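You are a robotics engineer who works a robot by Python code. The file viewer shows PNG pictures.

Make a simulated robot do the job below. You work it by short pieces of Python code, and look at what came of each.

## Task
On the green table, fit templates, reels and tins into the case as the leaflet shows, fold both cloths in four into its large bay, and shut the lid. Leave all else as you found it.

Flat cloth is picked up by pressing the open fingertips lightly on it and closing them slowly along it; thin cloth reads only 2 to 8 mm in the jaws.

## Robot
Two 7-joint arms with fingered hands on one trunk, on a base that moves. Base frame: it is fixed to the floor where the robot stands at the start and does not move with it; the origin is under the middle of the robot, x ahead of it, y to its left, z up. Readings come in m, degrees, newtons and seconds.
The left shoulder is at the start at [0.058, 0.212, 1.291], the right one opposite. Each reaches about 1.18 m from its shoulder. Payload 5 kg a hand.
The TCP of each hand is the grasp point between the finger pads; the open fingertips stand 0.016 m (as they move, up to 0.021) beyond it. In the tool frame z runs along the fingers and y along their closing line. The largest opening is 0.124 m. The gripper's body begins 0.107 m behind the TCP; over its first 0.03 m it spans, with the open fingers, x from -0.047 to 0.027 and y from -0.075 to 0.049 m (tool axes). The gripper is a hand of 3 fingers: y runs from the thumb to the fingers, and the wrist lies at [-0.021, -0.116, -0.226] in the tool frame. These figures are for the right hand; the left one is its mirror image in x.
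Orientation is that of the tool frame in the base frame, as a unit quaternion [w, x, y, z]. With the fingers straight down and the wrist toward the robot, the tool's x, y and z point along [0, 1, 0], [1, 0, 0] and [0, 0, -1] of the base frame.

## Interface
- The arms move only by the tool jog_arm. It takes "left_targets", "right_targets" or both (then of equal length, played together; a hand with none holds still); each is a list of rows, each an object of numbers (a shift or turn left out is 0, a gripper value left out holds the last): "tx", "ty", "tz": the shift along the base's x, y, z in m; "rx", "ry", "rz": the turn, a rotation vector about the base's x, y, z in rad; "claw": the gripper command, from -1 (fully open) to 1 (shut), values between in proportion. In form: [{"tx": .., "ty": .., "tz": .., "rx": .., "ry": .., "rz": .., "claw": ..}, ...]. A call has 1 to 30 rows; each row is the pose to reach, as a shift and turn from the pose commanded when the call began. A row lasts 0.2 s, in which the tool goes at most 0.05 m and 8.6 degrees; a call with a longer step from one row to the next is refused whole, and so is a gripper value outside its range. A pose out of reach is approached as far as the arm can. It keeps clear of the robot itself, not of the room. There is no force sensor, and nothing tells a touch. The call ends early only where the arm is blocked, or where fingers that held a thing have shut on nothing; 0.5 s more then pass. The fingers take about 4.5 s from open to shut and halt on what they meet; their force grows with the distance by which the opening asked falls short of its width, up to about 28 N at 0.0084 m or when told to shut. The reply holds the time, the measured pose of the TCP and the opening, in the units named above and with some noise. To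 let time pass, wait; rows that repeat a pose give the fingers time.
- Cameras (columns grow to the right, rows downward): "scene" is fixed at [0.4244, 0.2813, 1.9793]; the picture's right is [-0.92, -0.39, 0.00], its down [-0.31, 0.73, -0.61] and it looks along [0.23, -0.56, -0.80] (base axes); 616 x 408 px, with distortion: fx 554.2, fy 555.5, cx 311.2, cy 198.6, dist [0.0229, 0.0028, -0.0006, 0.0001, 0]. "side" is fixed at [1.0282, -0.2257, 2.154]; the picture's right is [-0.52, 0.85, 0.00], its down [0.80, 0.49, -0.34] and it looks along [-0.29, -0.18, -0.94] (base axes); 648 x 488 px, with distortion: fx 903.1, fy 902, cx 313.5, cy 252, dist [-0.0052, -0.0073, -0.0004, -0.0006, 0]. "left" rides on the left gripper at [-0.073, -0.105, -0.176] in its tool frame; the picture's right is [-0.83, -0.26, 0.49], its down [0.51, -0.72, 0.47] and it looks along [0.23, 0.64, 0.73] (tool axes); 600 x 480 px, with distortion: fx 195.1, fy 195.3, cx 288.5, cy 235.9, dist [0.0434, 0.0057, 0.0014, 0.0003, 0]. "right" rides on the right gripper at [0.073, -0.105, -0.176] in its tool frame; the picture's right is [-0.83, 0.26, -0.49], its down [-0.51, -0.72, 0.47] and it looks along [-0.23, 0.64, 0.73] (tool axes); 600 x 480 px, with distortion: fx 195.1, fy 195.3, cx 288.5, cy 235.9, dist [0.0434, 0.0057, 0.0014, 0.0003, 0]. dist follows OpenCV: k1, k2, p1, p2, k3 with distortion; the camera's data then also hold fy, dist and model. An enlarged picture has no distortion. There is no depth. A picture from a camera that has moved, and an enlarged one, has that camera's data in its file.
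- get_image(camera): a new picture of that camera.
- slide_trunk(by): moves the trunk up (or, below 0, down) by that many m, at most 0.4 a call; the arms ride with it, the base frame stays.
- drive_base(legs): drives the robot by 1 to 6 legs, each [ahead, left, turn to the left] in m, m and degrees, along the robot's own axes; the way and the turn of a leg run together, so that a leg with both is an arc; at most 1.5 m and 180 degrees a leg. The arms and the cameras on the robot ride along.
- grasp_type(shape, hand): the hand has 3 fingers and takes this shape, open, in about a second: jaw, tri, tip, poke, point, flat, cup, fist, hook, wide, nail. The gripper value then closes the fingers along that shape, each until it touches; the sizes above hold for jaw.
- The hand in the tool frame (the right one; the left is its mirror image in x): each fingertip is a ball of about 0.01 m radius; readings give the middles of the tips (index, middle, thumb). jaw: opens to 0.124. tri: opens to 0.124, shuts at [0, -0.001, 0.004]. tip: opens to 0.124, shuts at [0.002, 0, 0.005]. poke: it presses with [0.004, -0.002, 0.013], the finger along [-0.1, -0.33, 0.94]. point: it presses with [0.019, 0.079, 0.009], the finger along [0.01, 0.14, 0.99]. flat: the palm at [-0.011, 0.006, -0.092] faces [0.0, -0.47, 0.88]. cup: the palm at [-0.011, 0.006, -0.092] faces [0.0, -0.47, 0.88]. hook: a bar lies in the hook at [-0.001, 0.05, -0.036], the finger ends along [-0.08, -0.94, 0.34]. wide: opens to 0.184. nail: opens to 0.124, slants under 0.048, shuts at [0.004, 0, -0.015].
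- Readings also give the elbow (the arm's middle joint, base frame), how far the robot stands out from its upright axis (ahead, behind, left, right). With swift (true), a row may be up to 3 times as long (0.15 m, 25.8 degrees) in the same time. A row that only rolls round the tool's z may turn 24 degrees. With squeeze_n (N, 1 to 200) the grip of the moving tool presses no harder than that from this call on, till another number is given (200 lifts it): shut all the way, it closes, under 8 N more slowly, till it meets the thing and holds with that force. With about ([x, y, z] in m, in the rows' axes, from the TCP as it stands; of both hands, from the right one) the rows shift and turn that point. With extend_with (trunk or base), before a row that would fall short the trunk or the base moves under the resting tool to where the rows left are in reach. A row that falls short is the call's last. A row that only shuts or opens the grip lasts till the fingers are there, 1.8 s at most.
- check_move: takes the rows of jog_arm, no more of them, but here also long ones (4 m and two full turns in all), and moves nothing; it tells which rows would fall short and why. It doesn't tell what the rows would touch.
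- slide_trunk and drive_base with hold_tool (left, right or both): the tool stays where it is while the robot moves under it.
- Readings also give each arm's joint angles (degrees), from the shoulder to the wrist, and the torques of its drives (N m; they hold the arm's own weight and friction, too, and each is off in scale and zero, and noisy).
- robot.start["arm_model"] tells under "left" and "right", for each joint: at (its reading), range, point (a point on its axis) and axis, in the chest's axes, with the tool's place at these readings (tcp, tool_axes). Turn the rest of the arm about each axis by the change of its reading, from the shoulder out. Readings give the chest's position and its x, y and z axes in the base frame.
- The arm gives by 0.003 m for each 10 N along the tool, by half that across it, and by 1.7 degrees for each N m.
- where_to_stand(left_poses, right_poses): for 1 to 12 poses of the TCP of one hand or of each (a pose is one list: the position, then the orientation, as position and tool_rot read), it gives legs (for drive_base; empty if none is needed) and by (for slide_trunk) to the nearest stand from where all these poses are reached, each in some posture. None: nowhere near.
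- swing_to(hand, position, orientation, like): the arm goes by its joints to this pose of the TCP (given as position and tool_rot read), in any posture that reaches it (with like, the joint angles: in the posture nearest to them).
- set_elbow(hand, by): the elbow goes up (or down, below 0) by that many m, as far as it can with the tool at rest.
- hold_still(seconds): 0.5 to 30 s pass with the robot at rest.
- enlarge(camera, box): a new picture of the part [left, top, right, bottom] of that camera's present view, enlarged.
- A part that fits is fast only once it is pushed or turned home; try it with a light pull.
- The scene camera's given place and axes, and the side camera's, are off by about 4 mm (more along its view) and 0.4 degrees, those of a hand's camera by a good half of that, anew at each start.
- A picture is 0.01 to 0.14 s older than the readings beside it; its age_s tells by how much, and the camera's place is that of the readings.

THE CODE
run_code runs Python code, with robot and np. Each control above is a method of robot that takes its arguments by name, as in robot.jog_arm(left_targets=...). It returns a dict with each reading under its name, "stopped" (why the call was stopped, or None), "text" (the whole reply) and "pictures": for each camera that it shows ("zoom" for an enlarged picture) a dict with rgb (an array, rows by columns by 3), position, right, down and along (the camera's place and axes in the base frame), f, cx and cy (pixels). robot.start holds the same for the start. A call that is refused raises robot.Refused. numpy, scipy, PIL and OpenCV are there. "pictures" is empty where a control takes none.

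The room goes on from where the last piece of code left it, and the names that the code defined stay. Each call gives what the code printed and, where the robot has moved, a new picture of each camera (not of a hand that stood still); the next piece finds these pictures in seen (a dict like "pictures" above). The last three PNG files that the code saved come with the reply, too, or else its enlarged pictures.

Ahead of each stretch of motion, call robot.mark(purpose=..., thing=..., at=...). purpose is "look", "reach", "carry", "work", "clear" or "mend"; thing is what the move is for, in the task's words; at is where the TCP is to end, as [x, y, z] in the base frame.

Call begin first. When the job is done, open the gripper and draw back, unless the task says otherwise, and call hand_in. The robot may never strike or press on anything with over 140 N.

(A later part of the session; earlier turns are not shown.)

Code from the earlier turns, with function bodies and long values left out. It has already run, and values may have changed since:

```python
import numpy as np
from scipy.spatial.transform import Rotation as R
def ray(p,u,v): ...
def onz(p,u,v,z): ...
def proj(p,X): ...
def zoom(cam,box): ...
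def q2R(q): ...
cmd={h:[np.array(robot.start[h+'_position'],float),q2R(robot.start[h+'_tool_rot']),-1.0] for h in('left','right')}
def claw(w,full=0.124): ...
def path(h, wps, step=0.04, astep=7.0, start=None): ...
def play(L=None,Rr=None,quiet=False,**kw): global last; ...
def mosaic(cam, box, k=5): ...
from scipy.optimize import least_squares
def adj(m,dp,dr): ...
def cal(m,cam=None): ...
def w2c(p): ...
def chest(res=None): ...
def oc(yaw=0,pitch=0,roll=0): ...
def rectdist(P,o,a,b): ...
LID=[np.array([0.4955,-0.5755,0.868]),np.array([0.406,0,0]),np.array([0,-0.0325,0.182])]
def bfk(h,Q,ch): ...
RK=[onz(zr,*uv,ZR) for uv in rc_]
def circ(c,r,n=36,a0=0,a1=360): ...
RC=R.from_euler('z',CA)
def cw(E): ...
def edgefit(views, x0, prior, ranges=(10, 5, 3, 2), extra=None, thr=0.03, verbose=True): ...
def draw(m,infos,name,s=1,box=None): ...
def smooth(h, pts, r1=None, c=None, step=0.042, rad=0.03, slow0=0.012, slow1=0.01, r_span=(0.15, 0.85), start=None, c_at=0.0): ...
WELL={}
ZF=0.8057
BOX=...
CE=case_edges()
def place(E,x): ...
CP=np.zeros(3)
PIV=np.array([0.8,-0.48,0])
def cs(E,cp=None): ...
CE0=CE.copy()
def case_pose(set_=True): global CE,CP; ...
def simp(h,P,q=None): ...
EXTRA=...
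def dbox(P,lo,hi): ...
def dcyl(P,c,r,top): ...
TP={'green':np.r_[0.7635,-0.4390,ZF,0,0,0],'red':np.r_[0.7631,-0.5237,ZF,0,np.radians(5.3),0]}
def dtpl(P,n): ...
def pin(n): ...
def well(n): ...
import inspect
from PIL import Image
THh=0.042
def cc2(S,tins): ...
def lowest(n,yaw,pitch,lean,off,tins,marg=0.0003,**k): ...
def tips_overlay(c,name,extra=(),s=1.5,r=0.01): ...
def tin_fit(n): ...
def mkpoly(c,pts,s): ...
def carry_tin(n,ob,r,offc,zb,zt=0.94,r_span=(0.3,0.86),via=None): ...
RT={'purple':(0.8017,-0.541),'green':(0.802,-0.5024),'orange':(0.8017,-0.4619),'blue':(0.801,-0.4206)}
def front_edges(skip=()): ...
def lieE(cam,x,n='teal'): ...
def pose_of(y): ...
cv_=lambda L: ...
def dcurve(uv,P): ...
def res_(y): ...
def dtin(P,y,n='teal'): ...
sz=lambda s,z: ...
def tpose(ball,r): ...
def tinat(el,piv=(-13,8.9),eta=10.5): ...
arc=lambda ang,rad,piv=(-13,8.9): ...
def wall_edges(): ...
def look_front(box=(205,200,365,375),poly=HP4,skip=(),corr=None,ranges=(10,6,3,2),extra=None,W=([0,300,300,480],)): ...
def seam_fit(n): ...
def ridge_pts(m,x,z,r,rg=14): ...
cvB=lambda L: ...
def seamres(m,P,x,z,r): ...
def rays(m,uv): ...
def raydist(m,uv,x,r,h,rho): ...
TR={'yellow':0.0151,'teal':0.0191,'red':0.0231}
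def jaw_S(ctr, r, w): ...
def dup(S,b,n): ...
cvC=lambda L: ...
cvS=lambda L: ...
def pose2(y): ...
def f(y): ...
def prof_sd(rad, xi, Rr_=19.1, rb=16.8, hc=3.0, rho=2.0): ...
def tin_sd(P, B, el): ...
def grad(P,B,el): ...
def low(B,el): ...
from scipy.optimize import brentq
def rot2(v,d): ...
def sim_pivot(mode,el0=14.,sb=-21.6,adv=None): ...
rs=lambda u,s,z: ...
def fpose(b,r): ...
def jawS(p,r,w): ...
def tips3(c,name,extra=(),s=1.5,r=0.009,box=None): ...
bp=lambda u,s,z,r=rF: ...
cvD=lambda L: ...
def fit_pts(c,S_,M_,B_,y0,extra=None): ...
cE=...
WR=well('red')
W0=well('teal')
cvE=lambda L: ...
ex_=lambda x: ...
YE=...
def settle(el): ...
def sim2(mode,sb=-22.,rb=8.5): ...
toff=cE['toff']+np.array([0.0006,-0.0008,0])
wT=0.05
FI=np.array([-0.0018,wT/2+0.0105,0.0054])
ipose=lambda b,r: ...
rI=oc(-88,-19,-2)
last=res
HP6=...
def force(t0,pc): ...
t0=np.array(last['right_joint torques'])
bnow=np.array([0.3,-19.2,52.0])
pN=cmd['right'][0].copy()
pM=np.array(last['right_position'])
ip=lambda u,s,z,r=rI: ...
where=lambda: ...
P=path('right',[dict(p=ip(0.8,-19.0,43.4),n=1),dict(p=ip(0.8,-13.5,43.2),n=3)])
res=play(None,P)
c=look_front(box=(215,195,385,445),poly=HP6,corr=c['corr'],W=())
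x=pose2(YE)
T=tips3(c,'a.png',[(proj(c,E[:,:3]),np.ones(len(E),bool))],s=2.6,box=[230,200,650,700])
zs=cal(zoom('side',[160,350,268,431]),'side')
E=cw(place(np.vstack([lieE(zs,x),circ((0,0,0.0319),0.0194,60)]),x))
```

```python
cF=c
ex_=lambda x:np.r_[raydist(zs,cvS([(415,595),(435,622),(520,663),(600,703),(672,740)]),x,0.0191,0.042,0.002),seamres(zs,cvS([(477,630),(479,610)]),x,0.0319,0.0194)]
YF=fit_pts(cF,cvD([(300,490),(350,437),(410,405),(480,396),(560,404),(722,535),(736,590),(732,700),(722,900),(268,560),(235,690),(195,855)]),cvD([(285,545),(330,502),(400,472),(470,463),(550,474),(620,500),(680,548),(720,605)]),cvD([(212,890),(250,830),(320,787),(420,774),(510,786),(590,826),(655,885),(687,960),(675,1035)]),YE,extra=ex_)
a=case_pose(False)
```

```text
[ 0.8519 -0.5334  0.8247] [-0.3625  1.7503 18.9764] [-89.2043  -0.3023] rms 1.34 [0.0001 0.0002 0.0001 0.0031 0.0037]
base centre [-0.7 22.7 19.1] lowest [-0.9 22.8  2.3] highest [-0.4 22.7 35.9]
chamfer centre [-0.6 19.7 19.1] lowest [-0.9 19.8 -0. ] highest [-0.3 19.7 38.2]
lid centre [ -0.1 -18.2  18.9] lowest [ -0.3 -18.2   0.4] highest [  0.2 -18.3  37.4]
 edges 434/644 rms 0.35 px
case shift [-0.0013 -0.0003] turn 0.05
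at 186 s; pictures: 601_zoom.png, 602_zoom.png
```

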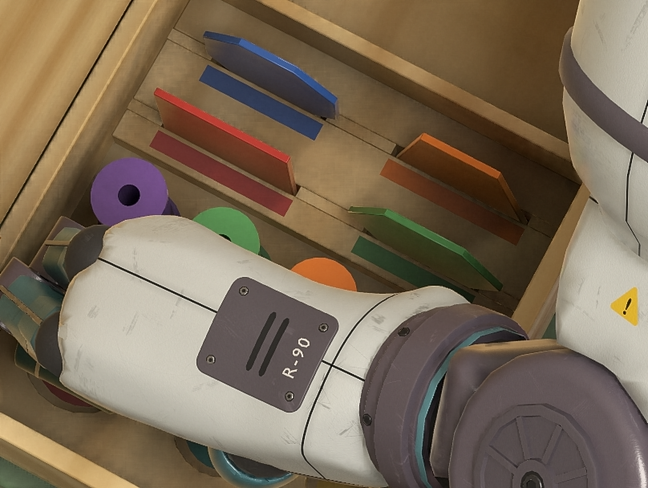

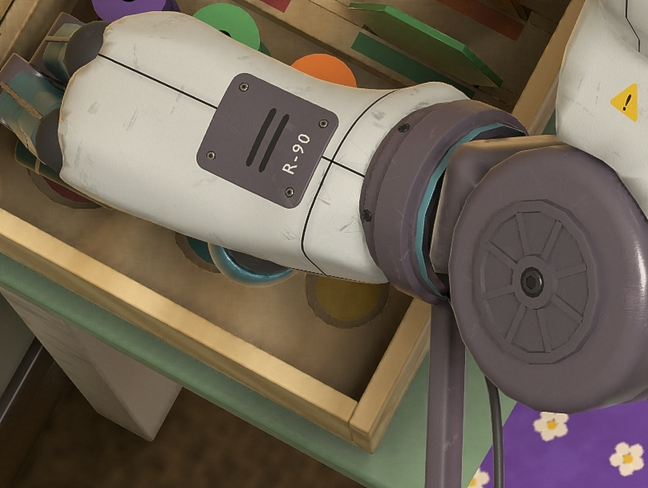

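```python
toff=cF['toff'].copy();rK=oc(-88,-5,-2);FK=np.array([0.016,0.078,0.0])
kpose=lambda b,r=None:RC.apply(b)-(r or rK).apply(FK)-toff
hvK=kpose(rs(0,-9,104));p0=cmd['right'][0]
P=path('right',[dict(p=p0+RC.apply([0,-0.0015,0.003]),n=1)])
P+=smooth('right',[p0+[0,0.002,0.025],hvK],r1=rK,start=P[-1],slow0=0.01,step=0.025,rad=0.012)
S=jawS(hvK,rK,0.124);print(cc2(S,[]))
if simp('right',P+path('right',[dict(p=kpose(rs(0,-23,44)),n=3),dict(p=kpose(rs(0,20,66)),n=3)],start=P[-1])):
    robot.mark(purpose='mend',thing='teal tin',at=hvK.tolist())
    res=play(None,P)
    res=robot.grasp_type(shape='point',hand='right');last=res;cmd['right'][2]=-1.0;print(res['right_fingertips'],res['right_opening'])
    z1=zoom('right',[230,150,400,340]);Image.fromarray((255*(z1['rgb']/255.)**0.6).astype(np.uint8)).resize((1020,1140),Image.LANCZOS).save('/tmp/z1.png')
```

```text
(np.float64(0.015987330977762233), 'left')
sim right clear [0.112 0.063 0.062 0.128] at [0 0 0 0] of 12 margin 36 j6 err 0.0000 q [  86.   48. -104.   64.   51.  -79.  114.]
right pos [ 0.8563 -0.4092  0.9034] err [-0.0006 -0.0007 -0.0018] rot err [-0.3  0.1  0.1] open 0.0497 elbow [0.4279, -0.3379, 1.2949] q [88.7, 50.9, -104.3, 64.7, 51.2, -79.4, 110.8]
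t 187.3 stopped None
[[0.0196, 0.0791, -0.0007], [-0.0142, -0.0092, -0.0668], [0.0239, 0.0419, -0.0332]] 0.0
at 189 s; pictures: scene, right, side, z1.png
```

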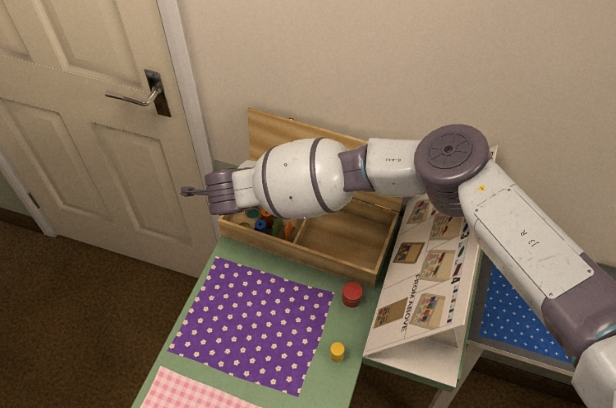

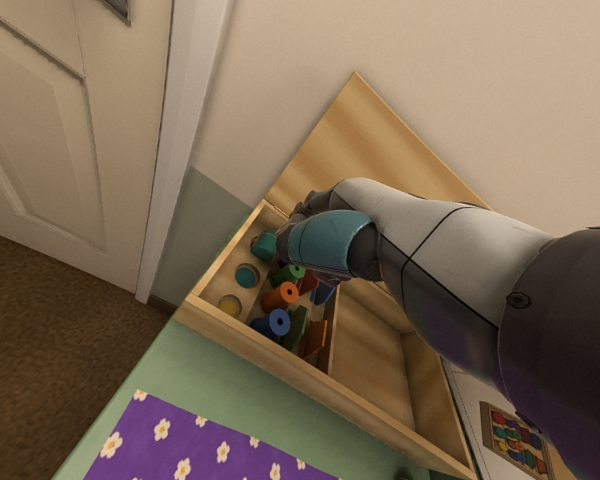

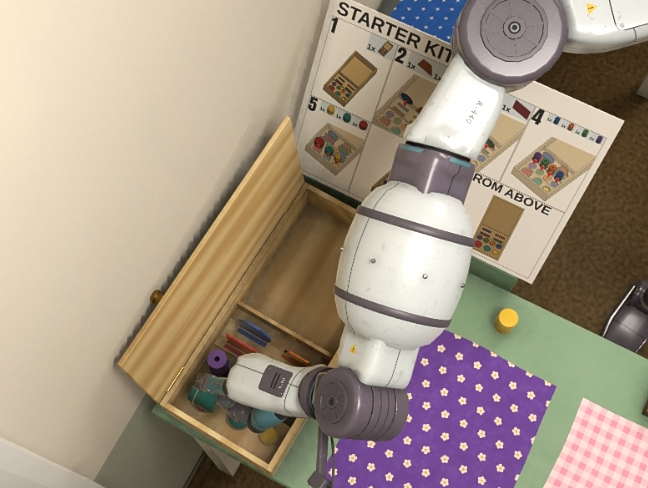

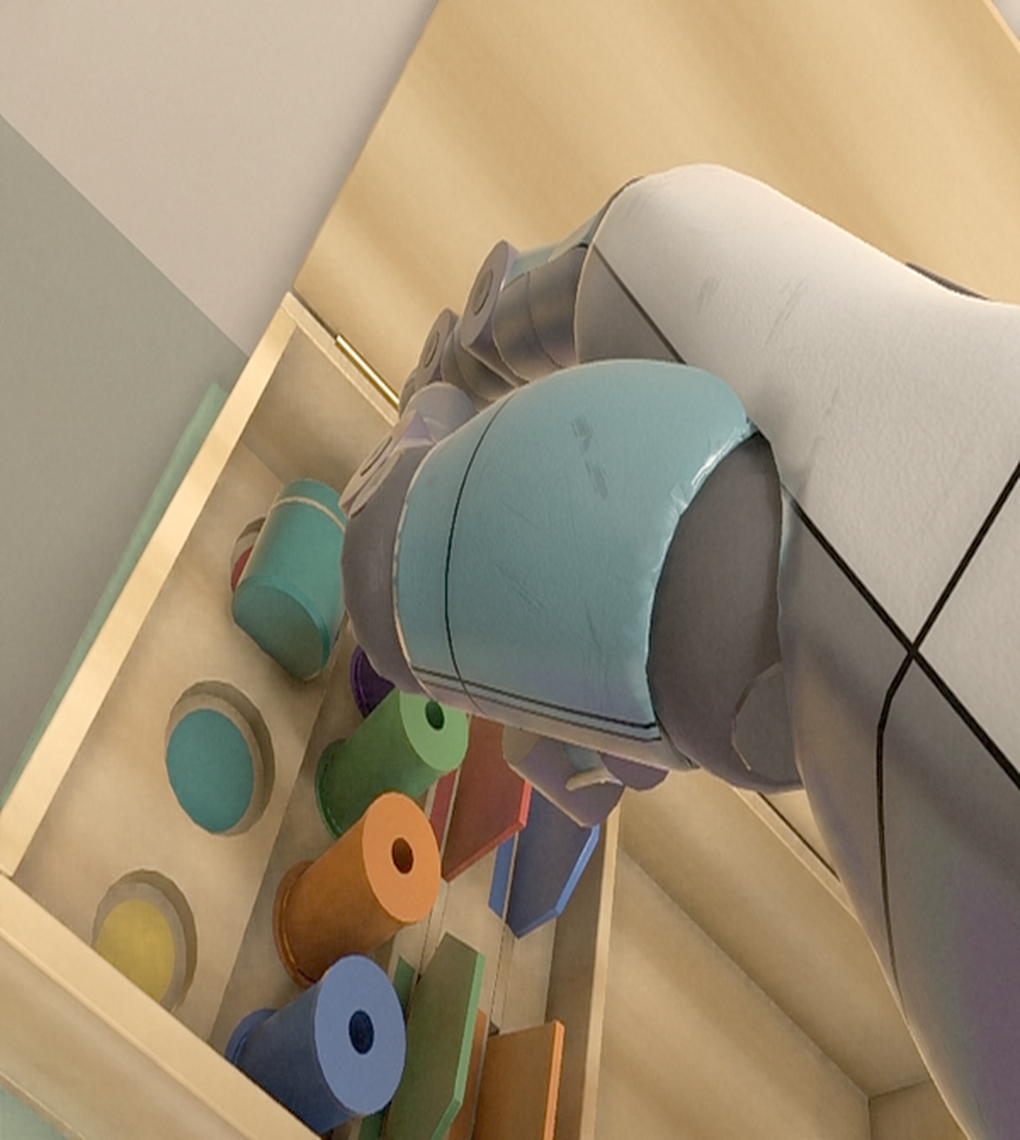

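```python
print(res['text'][:900])
zs=cal(mosaic('side',[100,100,430,488],3),'side');Image.fromarray(zs['rgb']).save('/tmp/z1.png')
zc=cal(mosaic('scene',[200,90,440,300],4),'scene');Image.fromarray(zc['rgb']).save('/tmp/z2.png')
```

```text
t: 188.9
left_position: [0.6562, 0.4743, 1.1098]
left_tool_rot: [0.0, 0.707, 0.707, 0.0]
left_opening: 0.1235
left_shape: jaw
left_fingertips: [[-0.0088, 0.071, 0.0037], [0.0165, 0.0727, 0.0053], [0.0005, -0.072, 0.0017]]
left_joint angles: [56.6, 63.0, -44.9, 132.4, 47.9, -86.1, 57.0]
left_joint torques: [19.63, 7.02, 15.56, 1.38, -1.17, 1.29, 0.41]
left_elbow: [0.2991, 0.8489, 1.221]
right_position: [0.8562, -0.4089, 0.9038]
right_tool_rot: [0.046, 0.998, 0.049, -0.017]
right_opening: 0.0
right_shape: point
right_fingertips: [[0.0196, 0.0791, -0.0007], [-0.0142, -0.0092, -0.0668], [0.0239, 0.0419, -0.0332]]
right_joint angles: [88.7, 50.9, -104.3, 64.6, 51.3, -79.4, 110.7]
right_joint torques: [39.79, 3.36, 12.91, -1.95, -1.23, -0.67, 0.05]
right_elbow: [0.4289, -0.338, 1.2951]
trunk travel left (down, up): [-0.55, 0.013]
robot x, y, heading: [0.089, 0.2242, -0.2]
stands out: [0.85, 0.
at 189 s; pictures: z1.png, z2.png
```

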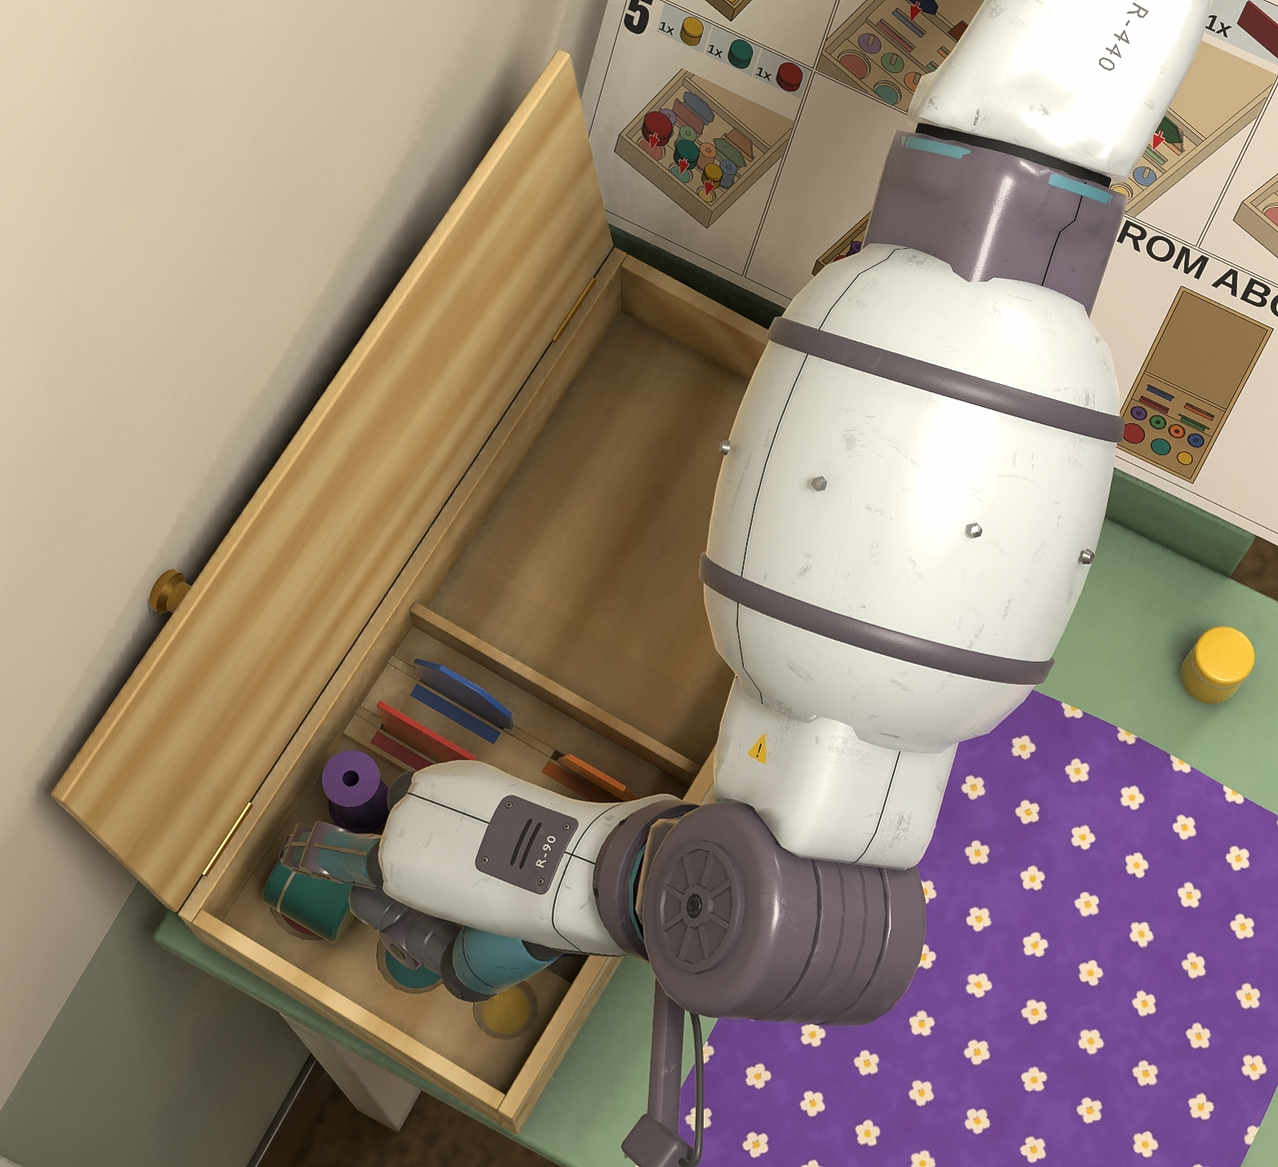

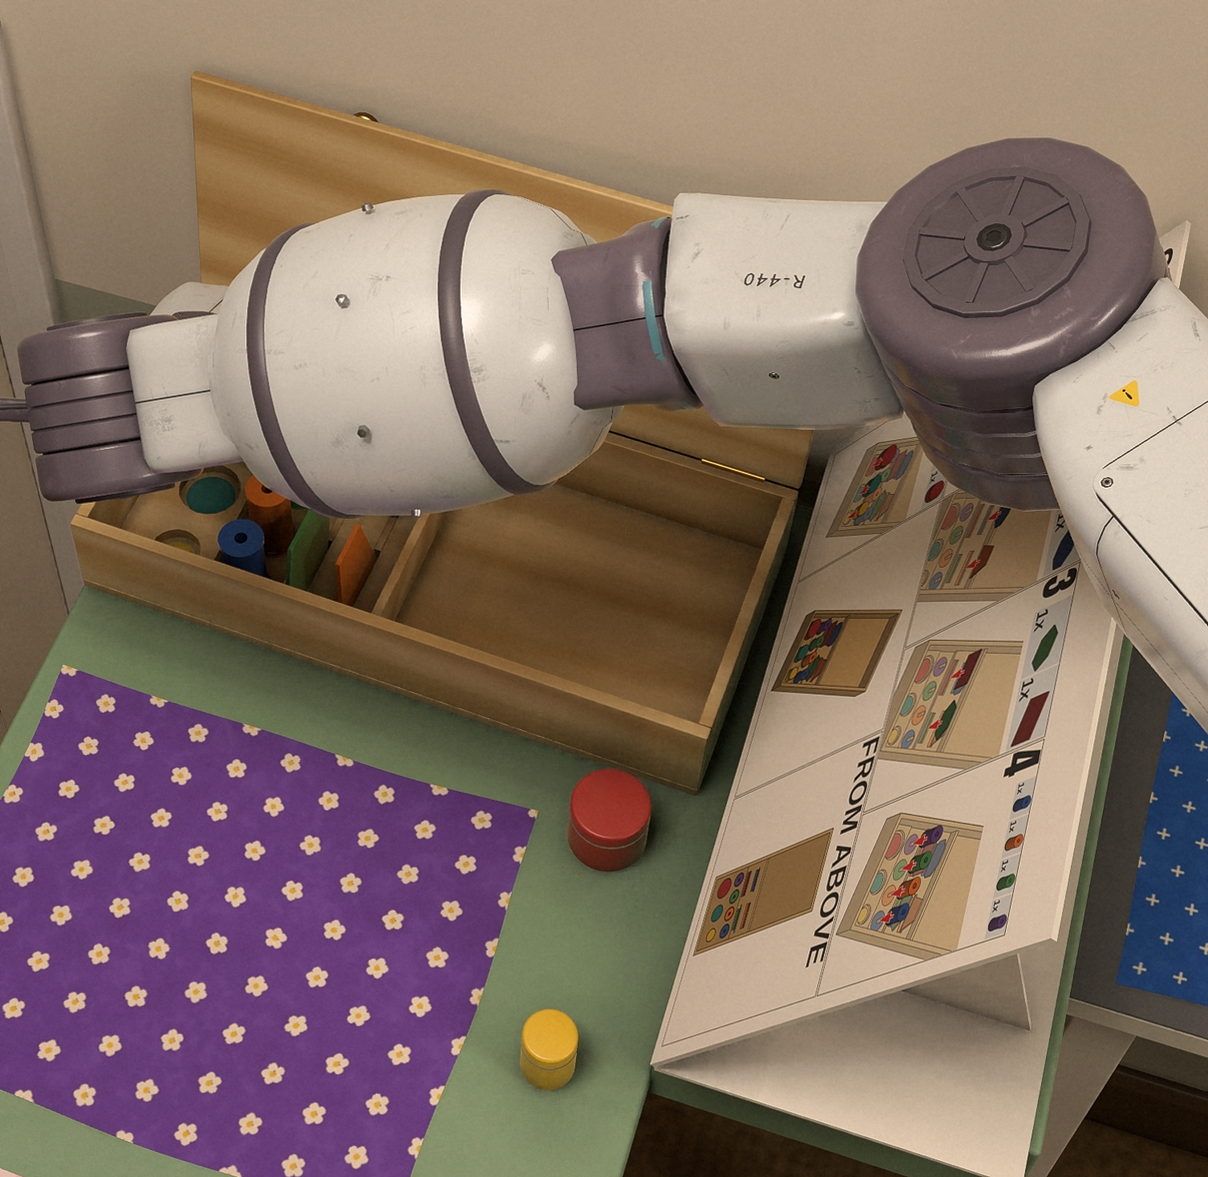

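```python
CP_old=CP.copy();print(PIV)
pu=w2c(onz(zs,350,778,0.860));o1=w2c(onz(zs,513,1112,0.8677));o2=w2c(onz(zs,622,255,0.8677));print(pu,o1,o2)
K0=np.array([[0.8031,-0.5420,0.86],[0.9015,-0.3884,0.8677],[0.4955,-0.575,0.8677]])
s=least_squares(lambda x:(cs(K0,x)-np.array([pu,o1,o2]))[:,:2].ravel()*np.repeat([3,1,1],2),CP);print(s.x,s.fun);CP=s.x
def ics(P):
    P=np.atleast_2d(P);return R.from_euler('z',-CP[2]).apply(P-PIV-[CP[0],CP[1],0])+PIV
def visible(cam,Pc):
    o=ics(w2c(cam['position']))[0];Pc=ics(Pc);d=o-Pc;vis=np.ones(len(Pc),bool)
    for lo,hi in BOX+EXTRA:
        with np.errstate(divide='ignore',invalid='ignore'):
            t0=(np.array(lo)-Pc)/d;t1=(np.array(hi)-Pc)/d
        a=np.minimum(t0,t1).max(1);b=np.maximum(t0,t1).min(1);vis&=~((b>a)&(b>0.004)&(a<1))
    return vis
def case_pose(set_=True,box=[180,305,330,455]):
    global CP,CE
    a=cal(mosaic('side',box,4),'side');Ev=CE0[visible(a,cs(CE0[:,:3]))]
    x,s,info=edgefit([(a,lambda x:(a,cw(cs(Ev,x))))],CP,np.array([0.004,0.004,0.03]),(8,5,3,2))
    print('case shift',x[:2].round(5),'turn',np.degrees(x[2]).round(2));a['inf']=info[0]
    if set_: CP=x;CE=cs(CE0)
    return a
a=case_pose();a=case_pose();draw(a,[a['inf']],'a.png',s=1.6)
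for nm,px in(('far top',(65,800)),('near top',(569,56))):
    o,d=ray(zs,*px);o=ics(w2c(o))[0];d=R.from_euler('z',-CP[2]).apply(RC.inv().apply(d));t=brentq(lambda t:np.hypot(*(o+d*t-[0,-0.575,0.868])[1:])-0.186,1.0,1.3) ;q=o+d*t;print(nm,q,np.degrees(np.arctan2(q[2]-0.868,q[1]+0.575)))
for nm,px in(('far top',(194,77)),):
    o,d=ray(zc,*px);o=ics(w2c(o))[0];d=R.from_euler('z',-CP[2]).apply(RC.inv().apply(d));t=(0.9015-o[0])/d[0];q=o+d*t;print(nm,q,np.degrees(np.arctan2(q[2]-0.868,q[1]+0.575)))
print(cs(K0)-K0,[ (n,well(n)) for n in WELL])
```

```text
[ 0.8  -0.48  0.  ]
[ 0.8024 -0.5585  0.86  ] [ 0.9055 -0.4105  0.8677] [ 0.4962 -0.5711  0.8677]
[ 0.0028 -0.0162 -0.0586] [-0.0003  0.0008  0.0039 -0.0002 -0.0029 -0.0021]
 edges 346/644 rms 0.40 px
case shift [ 0.0024 -0.0169] turn -2.72
 edges 341/644 rms 0.40 px
case shift [ 0.0024 -0.0169] turn -2.72
far top [ 0.9001 -0.5965  1.0528] 96.64589960456298
near top [ 0.4961 -0.5967  1.0527] 96.71429026298489
far top [ 0.9015 -0.6016  1.0486] 98.38878844010496
[[-0.0005 -0.0169  0.    ]
 [ 0.0066 -0.0218  0.    ]
 [-0.0018 -0.0023  0.    ]] [('yellow', array([ 0.8585, -0.4437,  0.8057])), ('teal', array([ 0.856 , -0.4949,  0.8057])), ('red', array([ 0.8532, -0.5543,  0.8057]))]
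at 189 s; pictures: a.png
```

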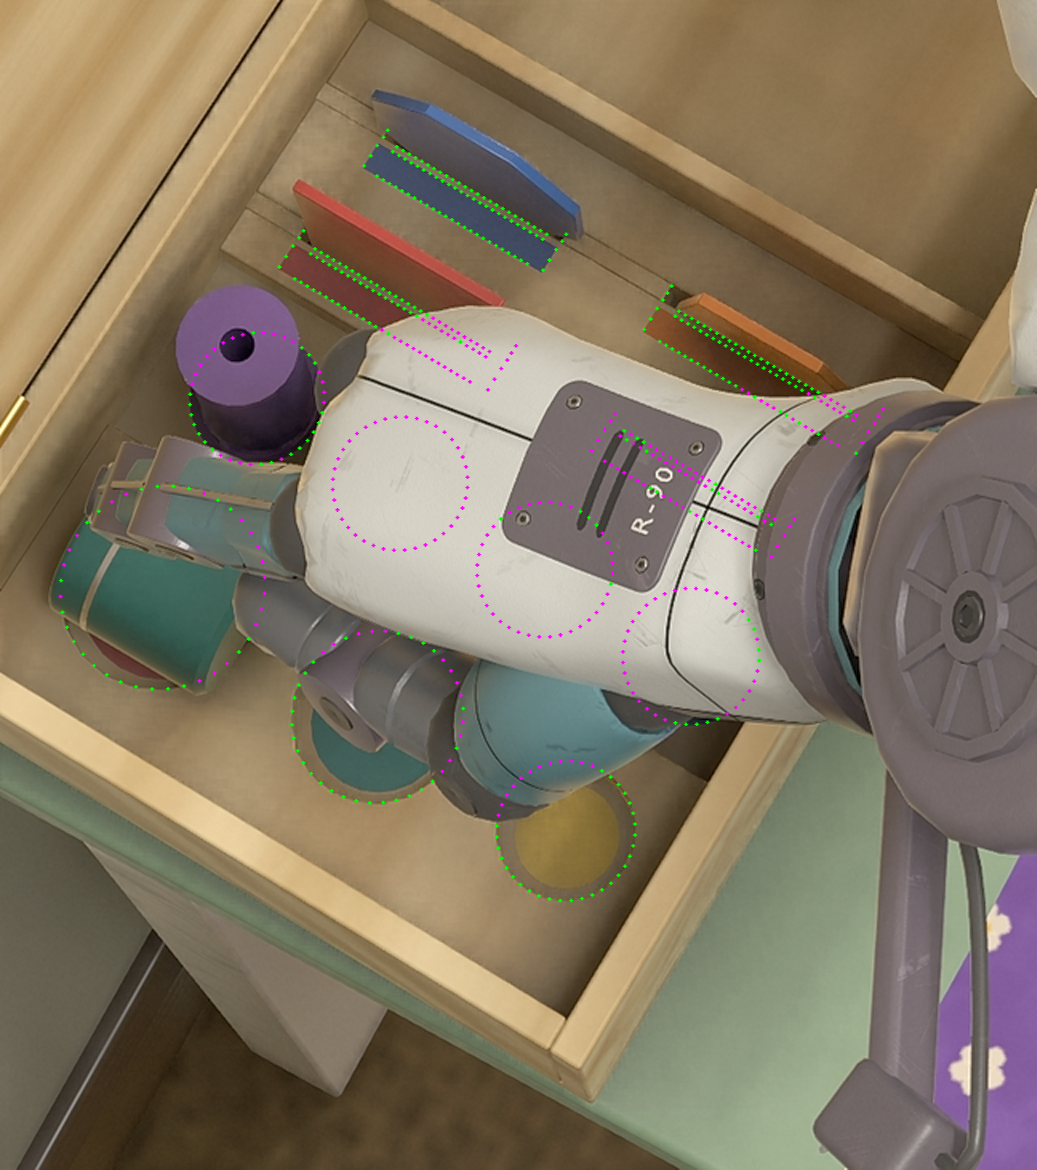

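```python
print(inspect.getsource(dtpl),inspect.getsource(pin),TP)
Q_old=lambda P:R.from_euler('z',-CP_old[2]).apply(np.array(P)-PIV-[CP_old[0],CP_old[1],0])+PIV
RT0={n:Q_old([*RT[n],0.86]) for n in RT}
LA=97.5
def upd():
    global WR,W0,LID,RK,KY,RT
    WR=well('red');W0=well('teal');RK=R.from_euler('z',CP[2]);KY=np.degrees(CP[2]);RT={n:tuple(cs(RT0[n])[0,:2]) for n in RT0}
    LID=[cs([0.4955,-0.5755,0.868])[0],RK.apply([0.406,0,0]),RK.apply([0,0.185*np.cos(np.radians(LA)),0.185*np.sin(np.radians(LA))])]
upd()
rs=lambda u,s,z:WR+RK.apply(np.array([u,s,z])*1e-3)
irs=lambda P:RK.inv().apply(np.array(P)-WR)*1e3
ok_=lambda y,p=0,l=0:oc(y+KY,p,l)
def cc2(S,tins):
    P=ics(S[:,:3]);r=S[:,3];d={}
    d['left']=dbox(P,(0.4955,-0.3964,0.79),(0.9015,-0.3884,0.8677));d['right']=dbox(P,(0.4955,-0.575,0.79),(0.9015,-0.5665,0.8677));d['far']=dbox(P,(0.8935,-0.575,0.79),(0.9015,-0.3884,0.8677))
    d['lid']=rectdist(S[:,:3],*LID)
    for n in RT: d['r_'+n]=dcyl(S[:,:3],RT[n],0.014,0.860)
    for n in tins: d['n_'+n]=dcyl(S[:,:3],well(n),TR[n],ZF+THh)
    m={k:(v-r).min() for k,v in d.items()};k=min(m,key=m.get);return m[k],k
HP7=np.array([(-0.02,0.0),(-0.02,0.17),(0.04,0.24),(0.2,0.33),(0.4,0.26),(0.9,0.8),(0.9,-0.35),(0.2,-0.34),(0.05,-0.17)])
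c=look_front(box=(195,200,345,370),poly=HP7,corr=cF['corr'],W=([0,330,300,480],));cG=c
zs=cal(zoom('side',[160,350,268,431]),'side')
y=np.r_[rs(-0.3,1.8,19.1),np.radians(-89.2+KY),0]
y,sd_,info=edgefit([(m_,lambda y,m_=m_:(m_,cw(place(lieE(m_,pose_of(y)),pose_of(y))))) for m_ in(c,zs)],y,np.r_[0.003,0.003,0.0003,np.radians([3,0.3])],(8,5,3,2),thr=0.02);YG=y;print(irs(y[:3]),np.degrees(y[3:])-[KY,0])
T=tips3(c,'a.png',[c['inf'],info[0]],s=1.5);print(irs(T))
pt,rt=c['tool'];t_=pt+rt.apply([0.0165,0.0791,-0.0007]);th=np.linspace(0,6.28,30)
draw(zs,[info[1],(proj(zs,t_+0.0085*np.c_[np.cos(th),np.sin(th),0*th]),np.zeros(30,bool))],'b.png',s=1.8)
```

```text
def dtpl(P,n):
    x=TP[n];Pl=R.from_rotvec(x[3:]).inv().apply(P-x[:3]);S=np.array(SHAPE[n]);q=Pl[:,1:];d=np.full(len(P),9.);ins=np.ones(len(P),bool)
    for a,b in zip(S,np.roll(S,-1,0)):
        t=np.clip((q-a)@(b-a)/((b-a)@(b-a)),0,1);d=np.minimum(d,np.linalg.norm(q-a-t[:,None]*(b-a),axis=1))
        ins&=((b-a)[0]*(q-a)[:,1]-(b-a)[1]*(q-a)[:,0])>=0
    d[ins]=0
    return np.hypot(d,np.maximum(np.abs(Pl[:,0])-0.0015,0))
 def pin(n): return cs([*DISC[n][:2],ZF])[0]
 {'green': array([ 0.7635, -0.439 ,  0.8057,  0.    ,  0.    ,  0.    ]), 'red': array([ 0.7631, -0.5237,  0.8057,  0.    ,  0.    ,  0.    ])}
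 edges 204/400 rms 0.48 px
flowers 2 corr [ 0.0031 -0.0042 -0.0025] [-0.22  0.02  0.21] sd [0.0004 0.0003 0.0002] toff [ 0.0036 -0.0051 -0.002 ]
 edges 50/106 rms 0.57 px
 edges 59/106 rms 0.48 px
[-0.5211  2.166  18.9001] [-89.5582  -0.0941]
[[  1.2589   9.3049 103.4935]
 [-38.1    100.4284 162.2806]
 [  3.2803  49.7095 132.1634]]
at 189 s; pictures: b.png
```

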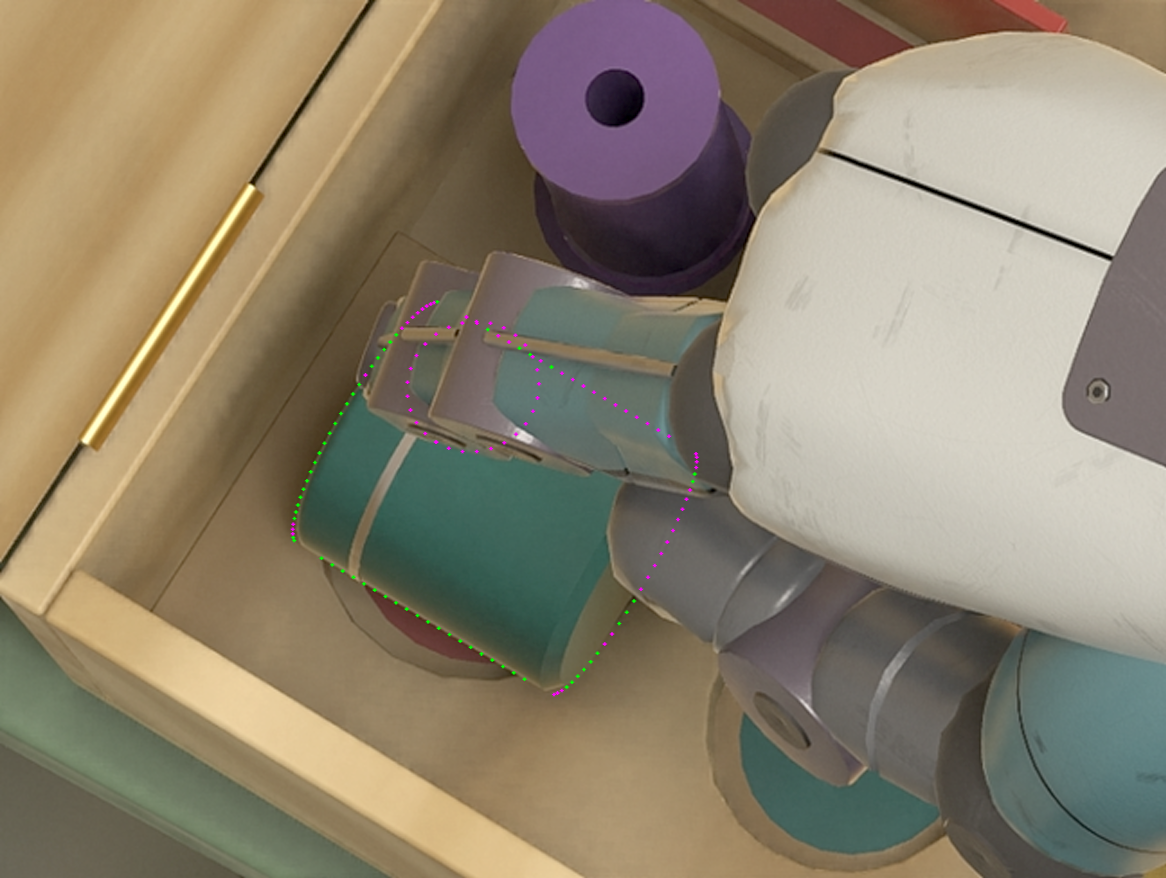

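```python
for nm,px,zz in(('nail',(372,345),(95,100,105)),('DIP',(395,331),(118,122)),('PIP',(460,335),(142,148))):
    print(nm,[irs(w2c(onz(zs,px[0]/1.8,px[1]/1.8,ZF+z*1e-3))).round(1).tolist() for z in zz])
print('told tip',irs(w2c(np.array(last['right_position'])+q2R(last['right_tool_rot']).apply(last['right_fingertips'][0]))))
z3=cal(zoom('side',[178,372,232,413]),'side');draw(z3,[],'b.png',s=1.8)
z1=zoom('right',[270,190,330,250]);Image.fromarray((255*(z1['rgb']/255.)**0.6).astype(np.uint8)).resize((960,960),Image.LANCZOS).save('/tmp/z1.png')
zl=zoom('left',[0,0,600,480]);Image.fromarray(zl['rgb']).save('/tmp/z2.png');print(proj(zl,t_[None]))
```

```text
nail [[-0.7, -6.9, 95.0], [-0.1, -5.8, 100.0], [0.5, -4.7, 105.0]]
DIP [[-1.0, -0.3, 118.0], [-0.5, 0.6, 122.0]]
PIP [[-1.9, 12.4, 142.0], [-1.2, 13.7, 148.0]]
told tip [ -2.5137  14.3157 105.1689]
[[ 914.069  -142.8879]]
at 189 s; pictures: b.png, z1.png, z2.png
```

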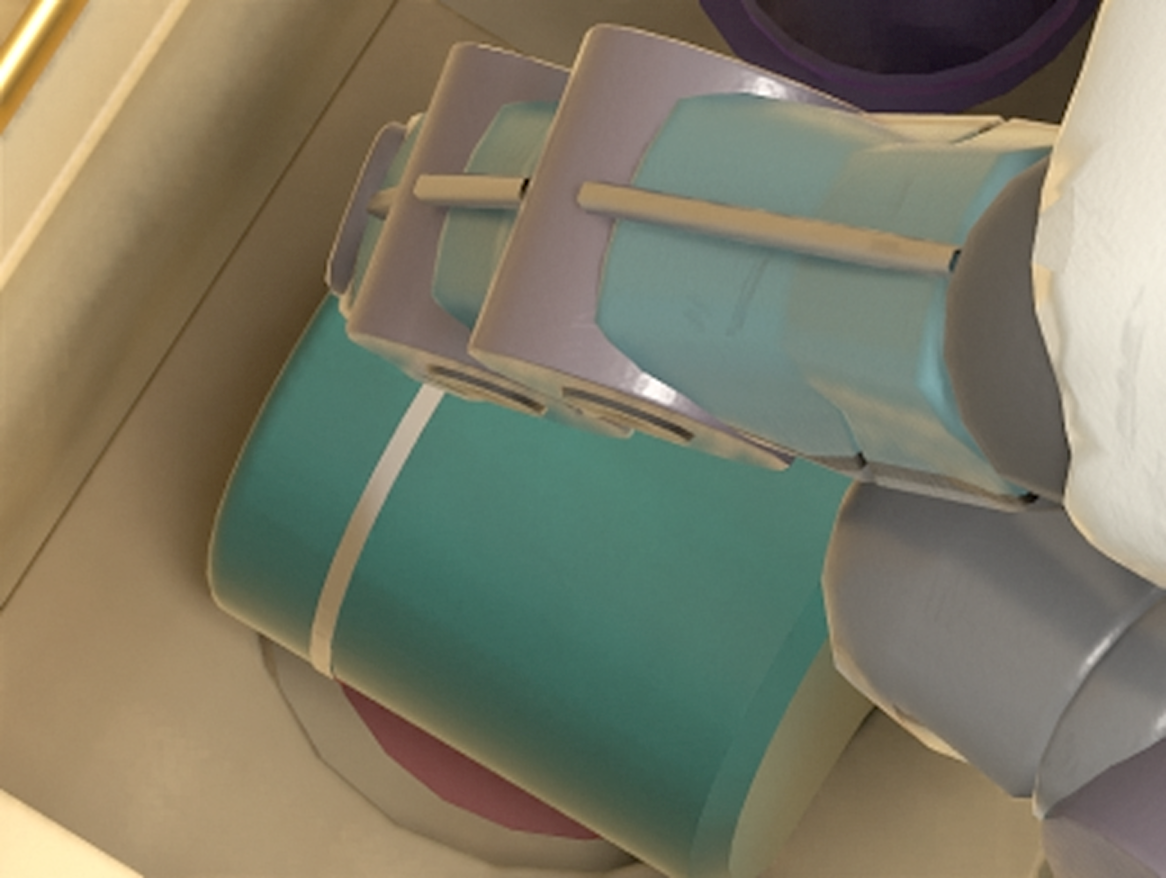

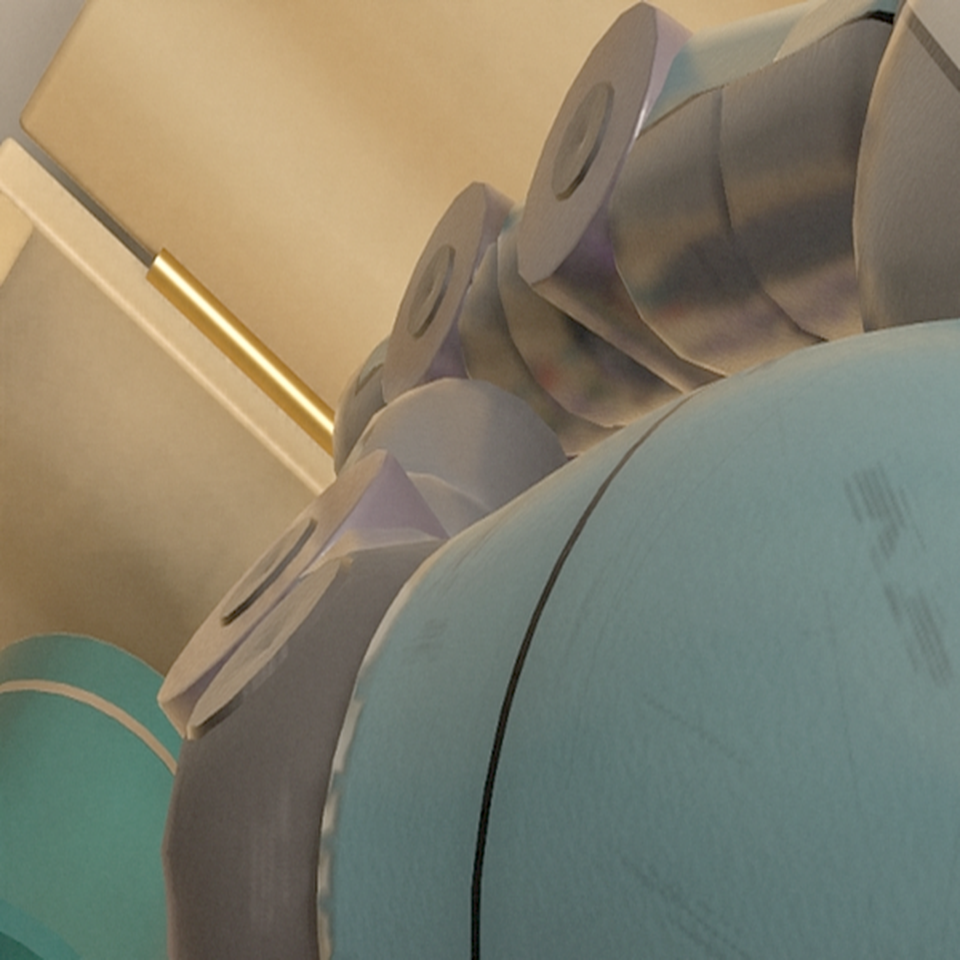

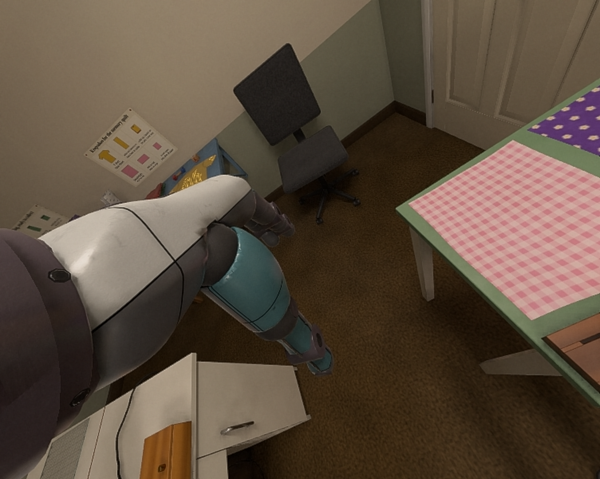

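```python
z1c=adj(z1,*cG['corr']);k_=z1['rgb'].shape[1]/960;print(z1['rgb'].shape)
def tri2(o1,d1,o2,d2):
    t=np.linalg.lstsq(np.c_[d1,-d2],o2-o1,rcond=None)[0];a,b=o1+d1*t[0],o2+d2*t[1];return (a+b)/2,np.linalg.norm(a-b)
for nm,ph,ps in(('DIP',(431,291),(487,390)),('PIP',(583,140),(628,413))):
    X,e=tri2(*ray(z1c,ph[0]*k_,ph[1]*k_),*ray(z3,ps[0]/1.8,ps[1]/1.8));print(nm,irs(w2c(X)).round(1),'miss',round(e*1e3,2),'tool',(rt.inv().apply(X-pt)*1e3).round(1))
print(irs(T[0]))
```

```text
(479, 600, 3)
DIP [  5.   11.5 115.3] miss 4.4 tool [ 23.1  78.4 -12.8]
PIP [  6.5  26.8 148.5] miss 2.3 tool [ 24.6  66.4 -47.4]
[  1.2589   9.3049 103.4935]
at 189 s; pictures: none, as the robot has not moved
```

```python
for nm,ph,ps in(('DIP',(431,291),(487,390)),('PIP',(583,140),(628,413))):
    X,e=tri2(*ray(z1c,(ph[0]+.5)*600/960-.5,(ph[1]+.5)*479/960-.5),*ray(z3,ps[0]/1.8,ps[1]/1.8));print(nm,irs(w2c(X)).round(1),'miss',round(e*1e3,2),'tool',(rt.inv().apply(X-pt)*1e3).round(1))
```

```text
DIP [  7.5  12.6 121.6] miss 0.82 tool [ 25.4  78.1 -19.2]
PIP [  7.6  27.2 150.9] miss 0.76 tool [ 25.5  66.3 -49.8]
at 189 s; pictures: none, as the robot has not moved
```

```python
toff=cG['toff'].copy();rK=oc(-101,-5,-2);FK=np.array([0.0196,0.0791,-0.0007])
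# real finger axis at tip level, tool frame
FA=np.array([0.0172,0.0818,-0.0007])
kpose=lambda b,r=None:RC.apply(b)-(rK if r is None else r).apply(FA)-toff
P=smooth('right',[kpose(rs(-0.5,-17,82)),kpose(rs(-0.5,-19.8,50))],r1=rK,slow0=0.01,slow1=0.005,step=0.02,rad=0.012,r_span=(0,0.6))
for p,r,_ in P: print(irs(w2c(p+toff+r.apply(FA))).round(0),irs(w2c(p+toff+r.apply([0.0239,0.0419,-0.0332]))).round(0))
if simp('right',P):
    robot.mark(purpose='mend',thing='teal tin',at=P[-1][0].tolist())
    res=play(None,P);print(res['right_fingertips'],res['right_joint torques'])
    c=look_front(box=(195,200,365,400),poly=HP7,corr=cG['corr'],W=())
    pt,rt=c['tool'];print('axis at',irs(w2c(pt+rt.apply(FA))))
    z3=cal(zoom('side',[168,368,222,409]),'side');draw(z3,[],'b.png',s=1.8);draw(c,[c['inf']],'a.png',s=1.2)
```

```text
[ 2. -1. 98.] [  8.  42. 126.]
[ -0. -10.  89.] [ 11.  32. 118.]
[ -1. -17.  76.] [ 13.  24. 104.]
[ -0. -19.  64.] [13. 22. 92.]
[ -1. -19.  55.] [13. 22. 84.]
[ -0. -20.  50.] [13. 21. 79.]
sim right clear [0.111 0.068 0.076 0.166] at [5 5 5 5] of 6 margin 34 j6 err 0.0001 q [  83.   40. -102.   42.   57.  -79.  112.]
right pos [ 0.8758 -0.4318  0.8487] err [-0.0002 -0.0005 -0.0017] rot err [-0.2 -0.   0. ] open 0.0 elbow [0.4778, -0.269, 1.248] q [83.0, 39.9, -103.0, 41.8, 57.1, -78.4, 112.2]
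t 190.7 stopped None
[[0.0193, 0.078, 0.0001], [-0.0139, -0.0092, -0.0696], [0.0235, 0.0366, -0.0328]] [42.7, 5.41, 8.83, -2.97, -1.15, -0.58, -0.1]
 edges 174/406 rms 0.49 px
flowers 0 corr [ 0.0039 -0.0043 -0.0024] [-0.25  0.03  0.32] sd [0.0004 0.0003 0.0003] toff [ 0.0044 -0.0056 -0.0019]
axis at [  0.6637 -20.6721  48.9989]
at 191 s; pictures: scene, right, side, b.png, a.png
```

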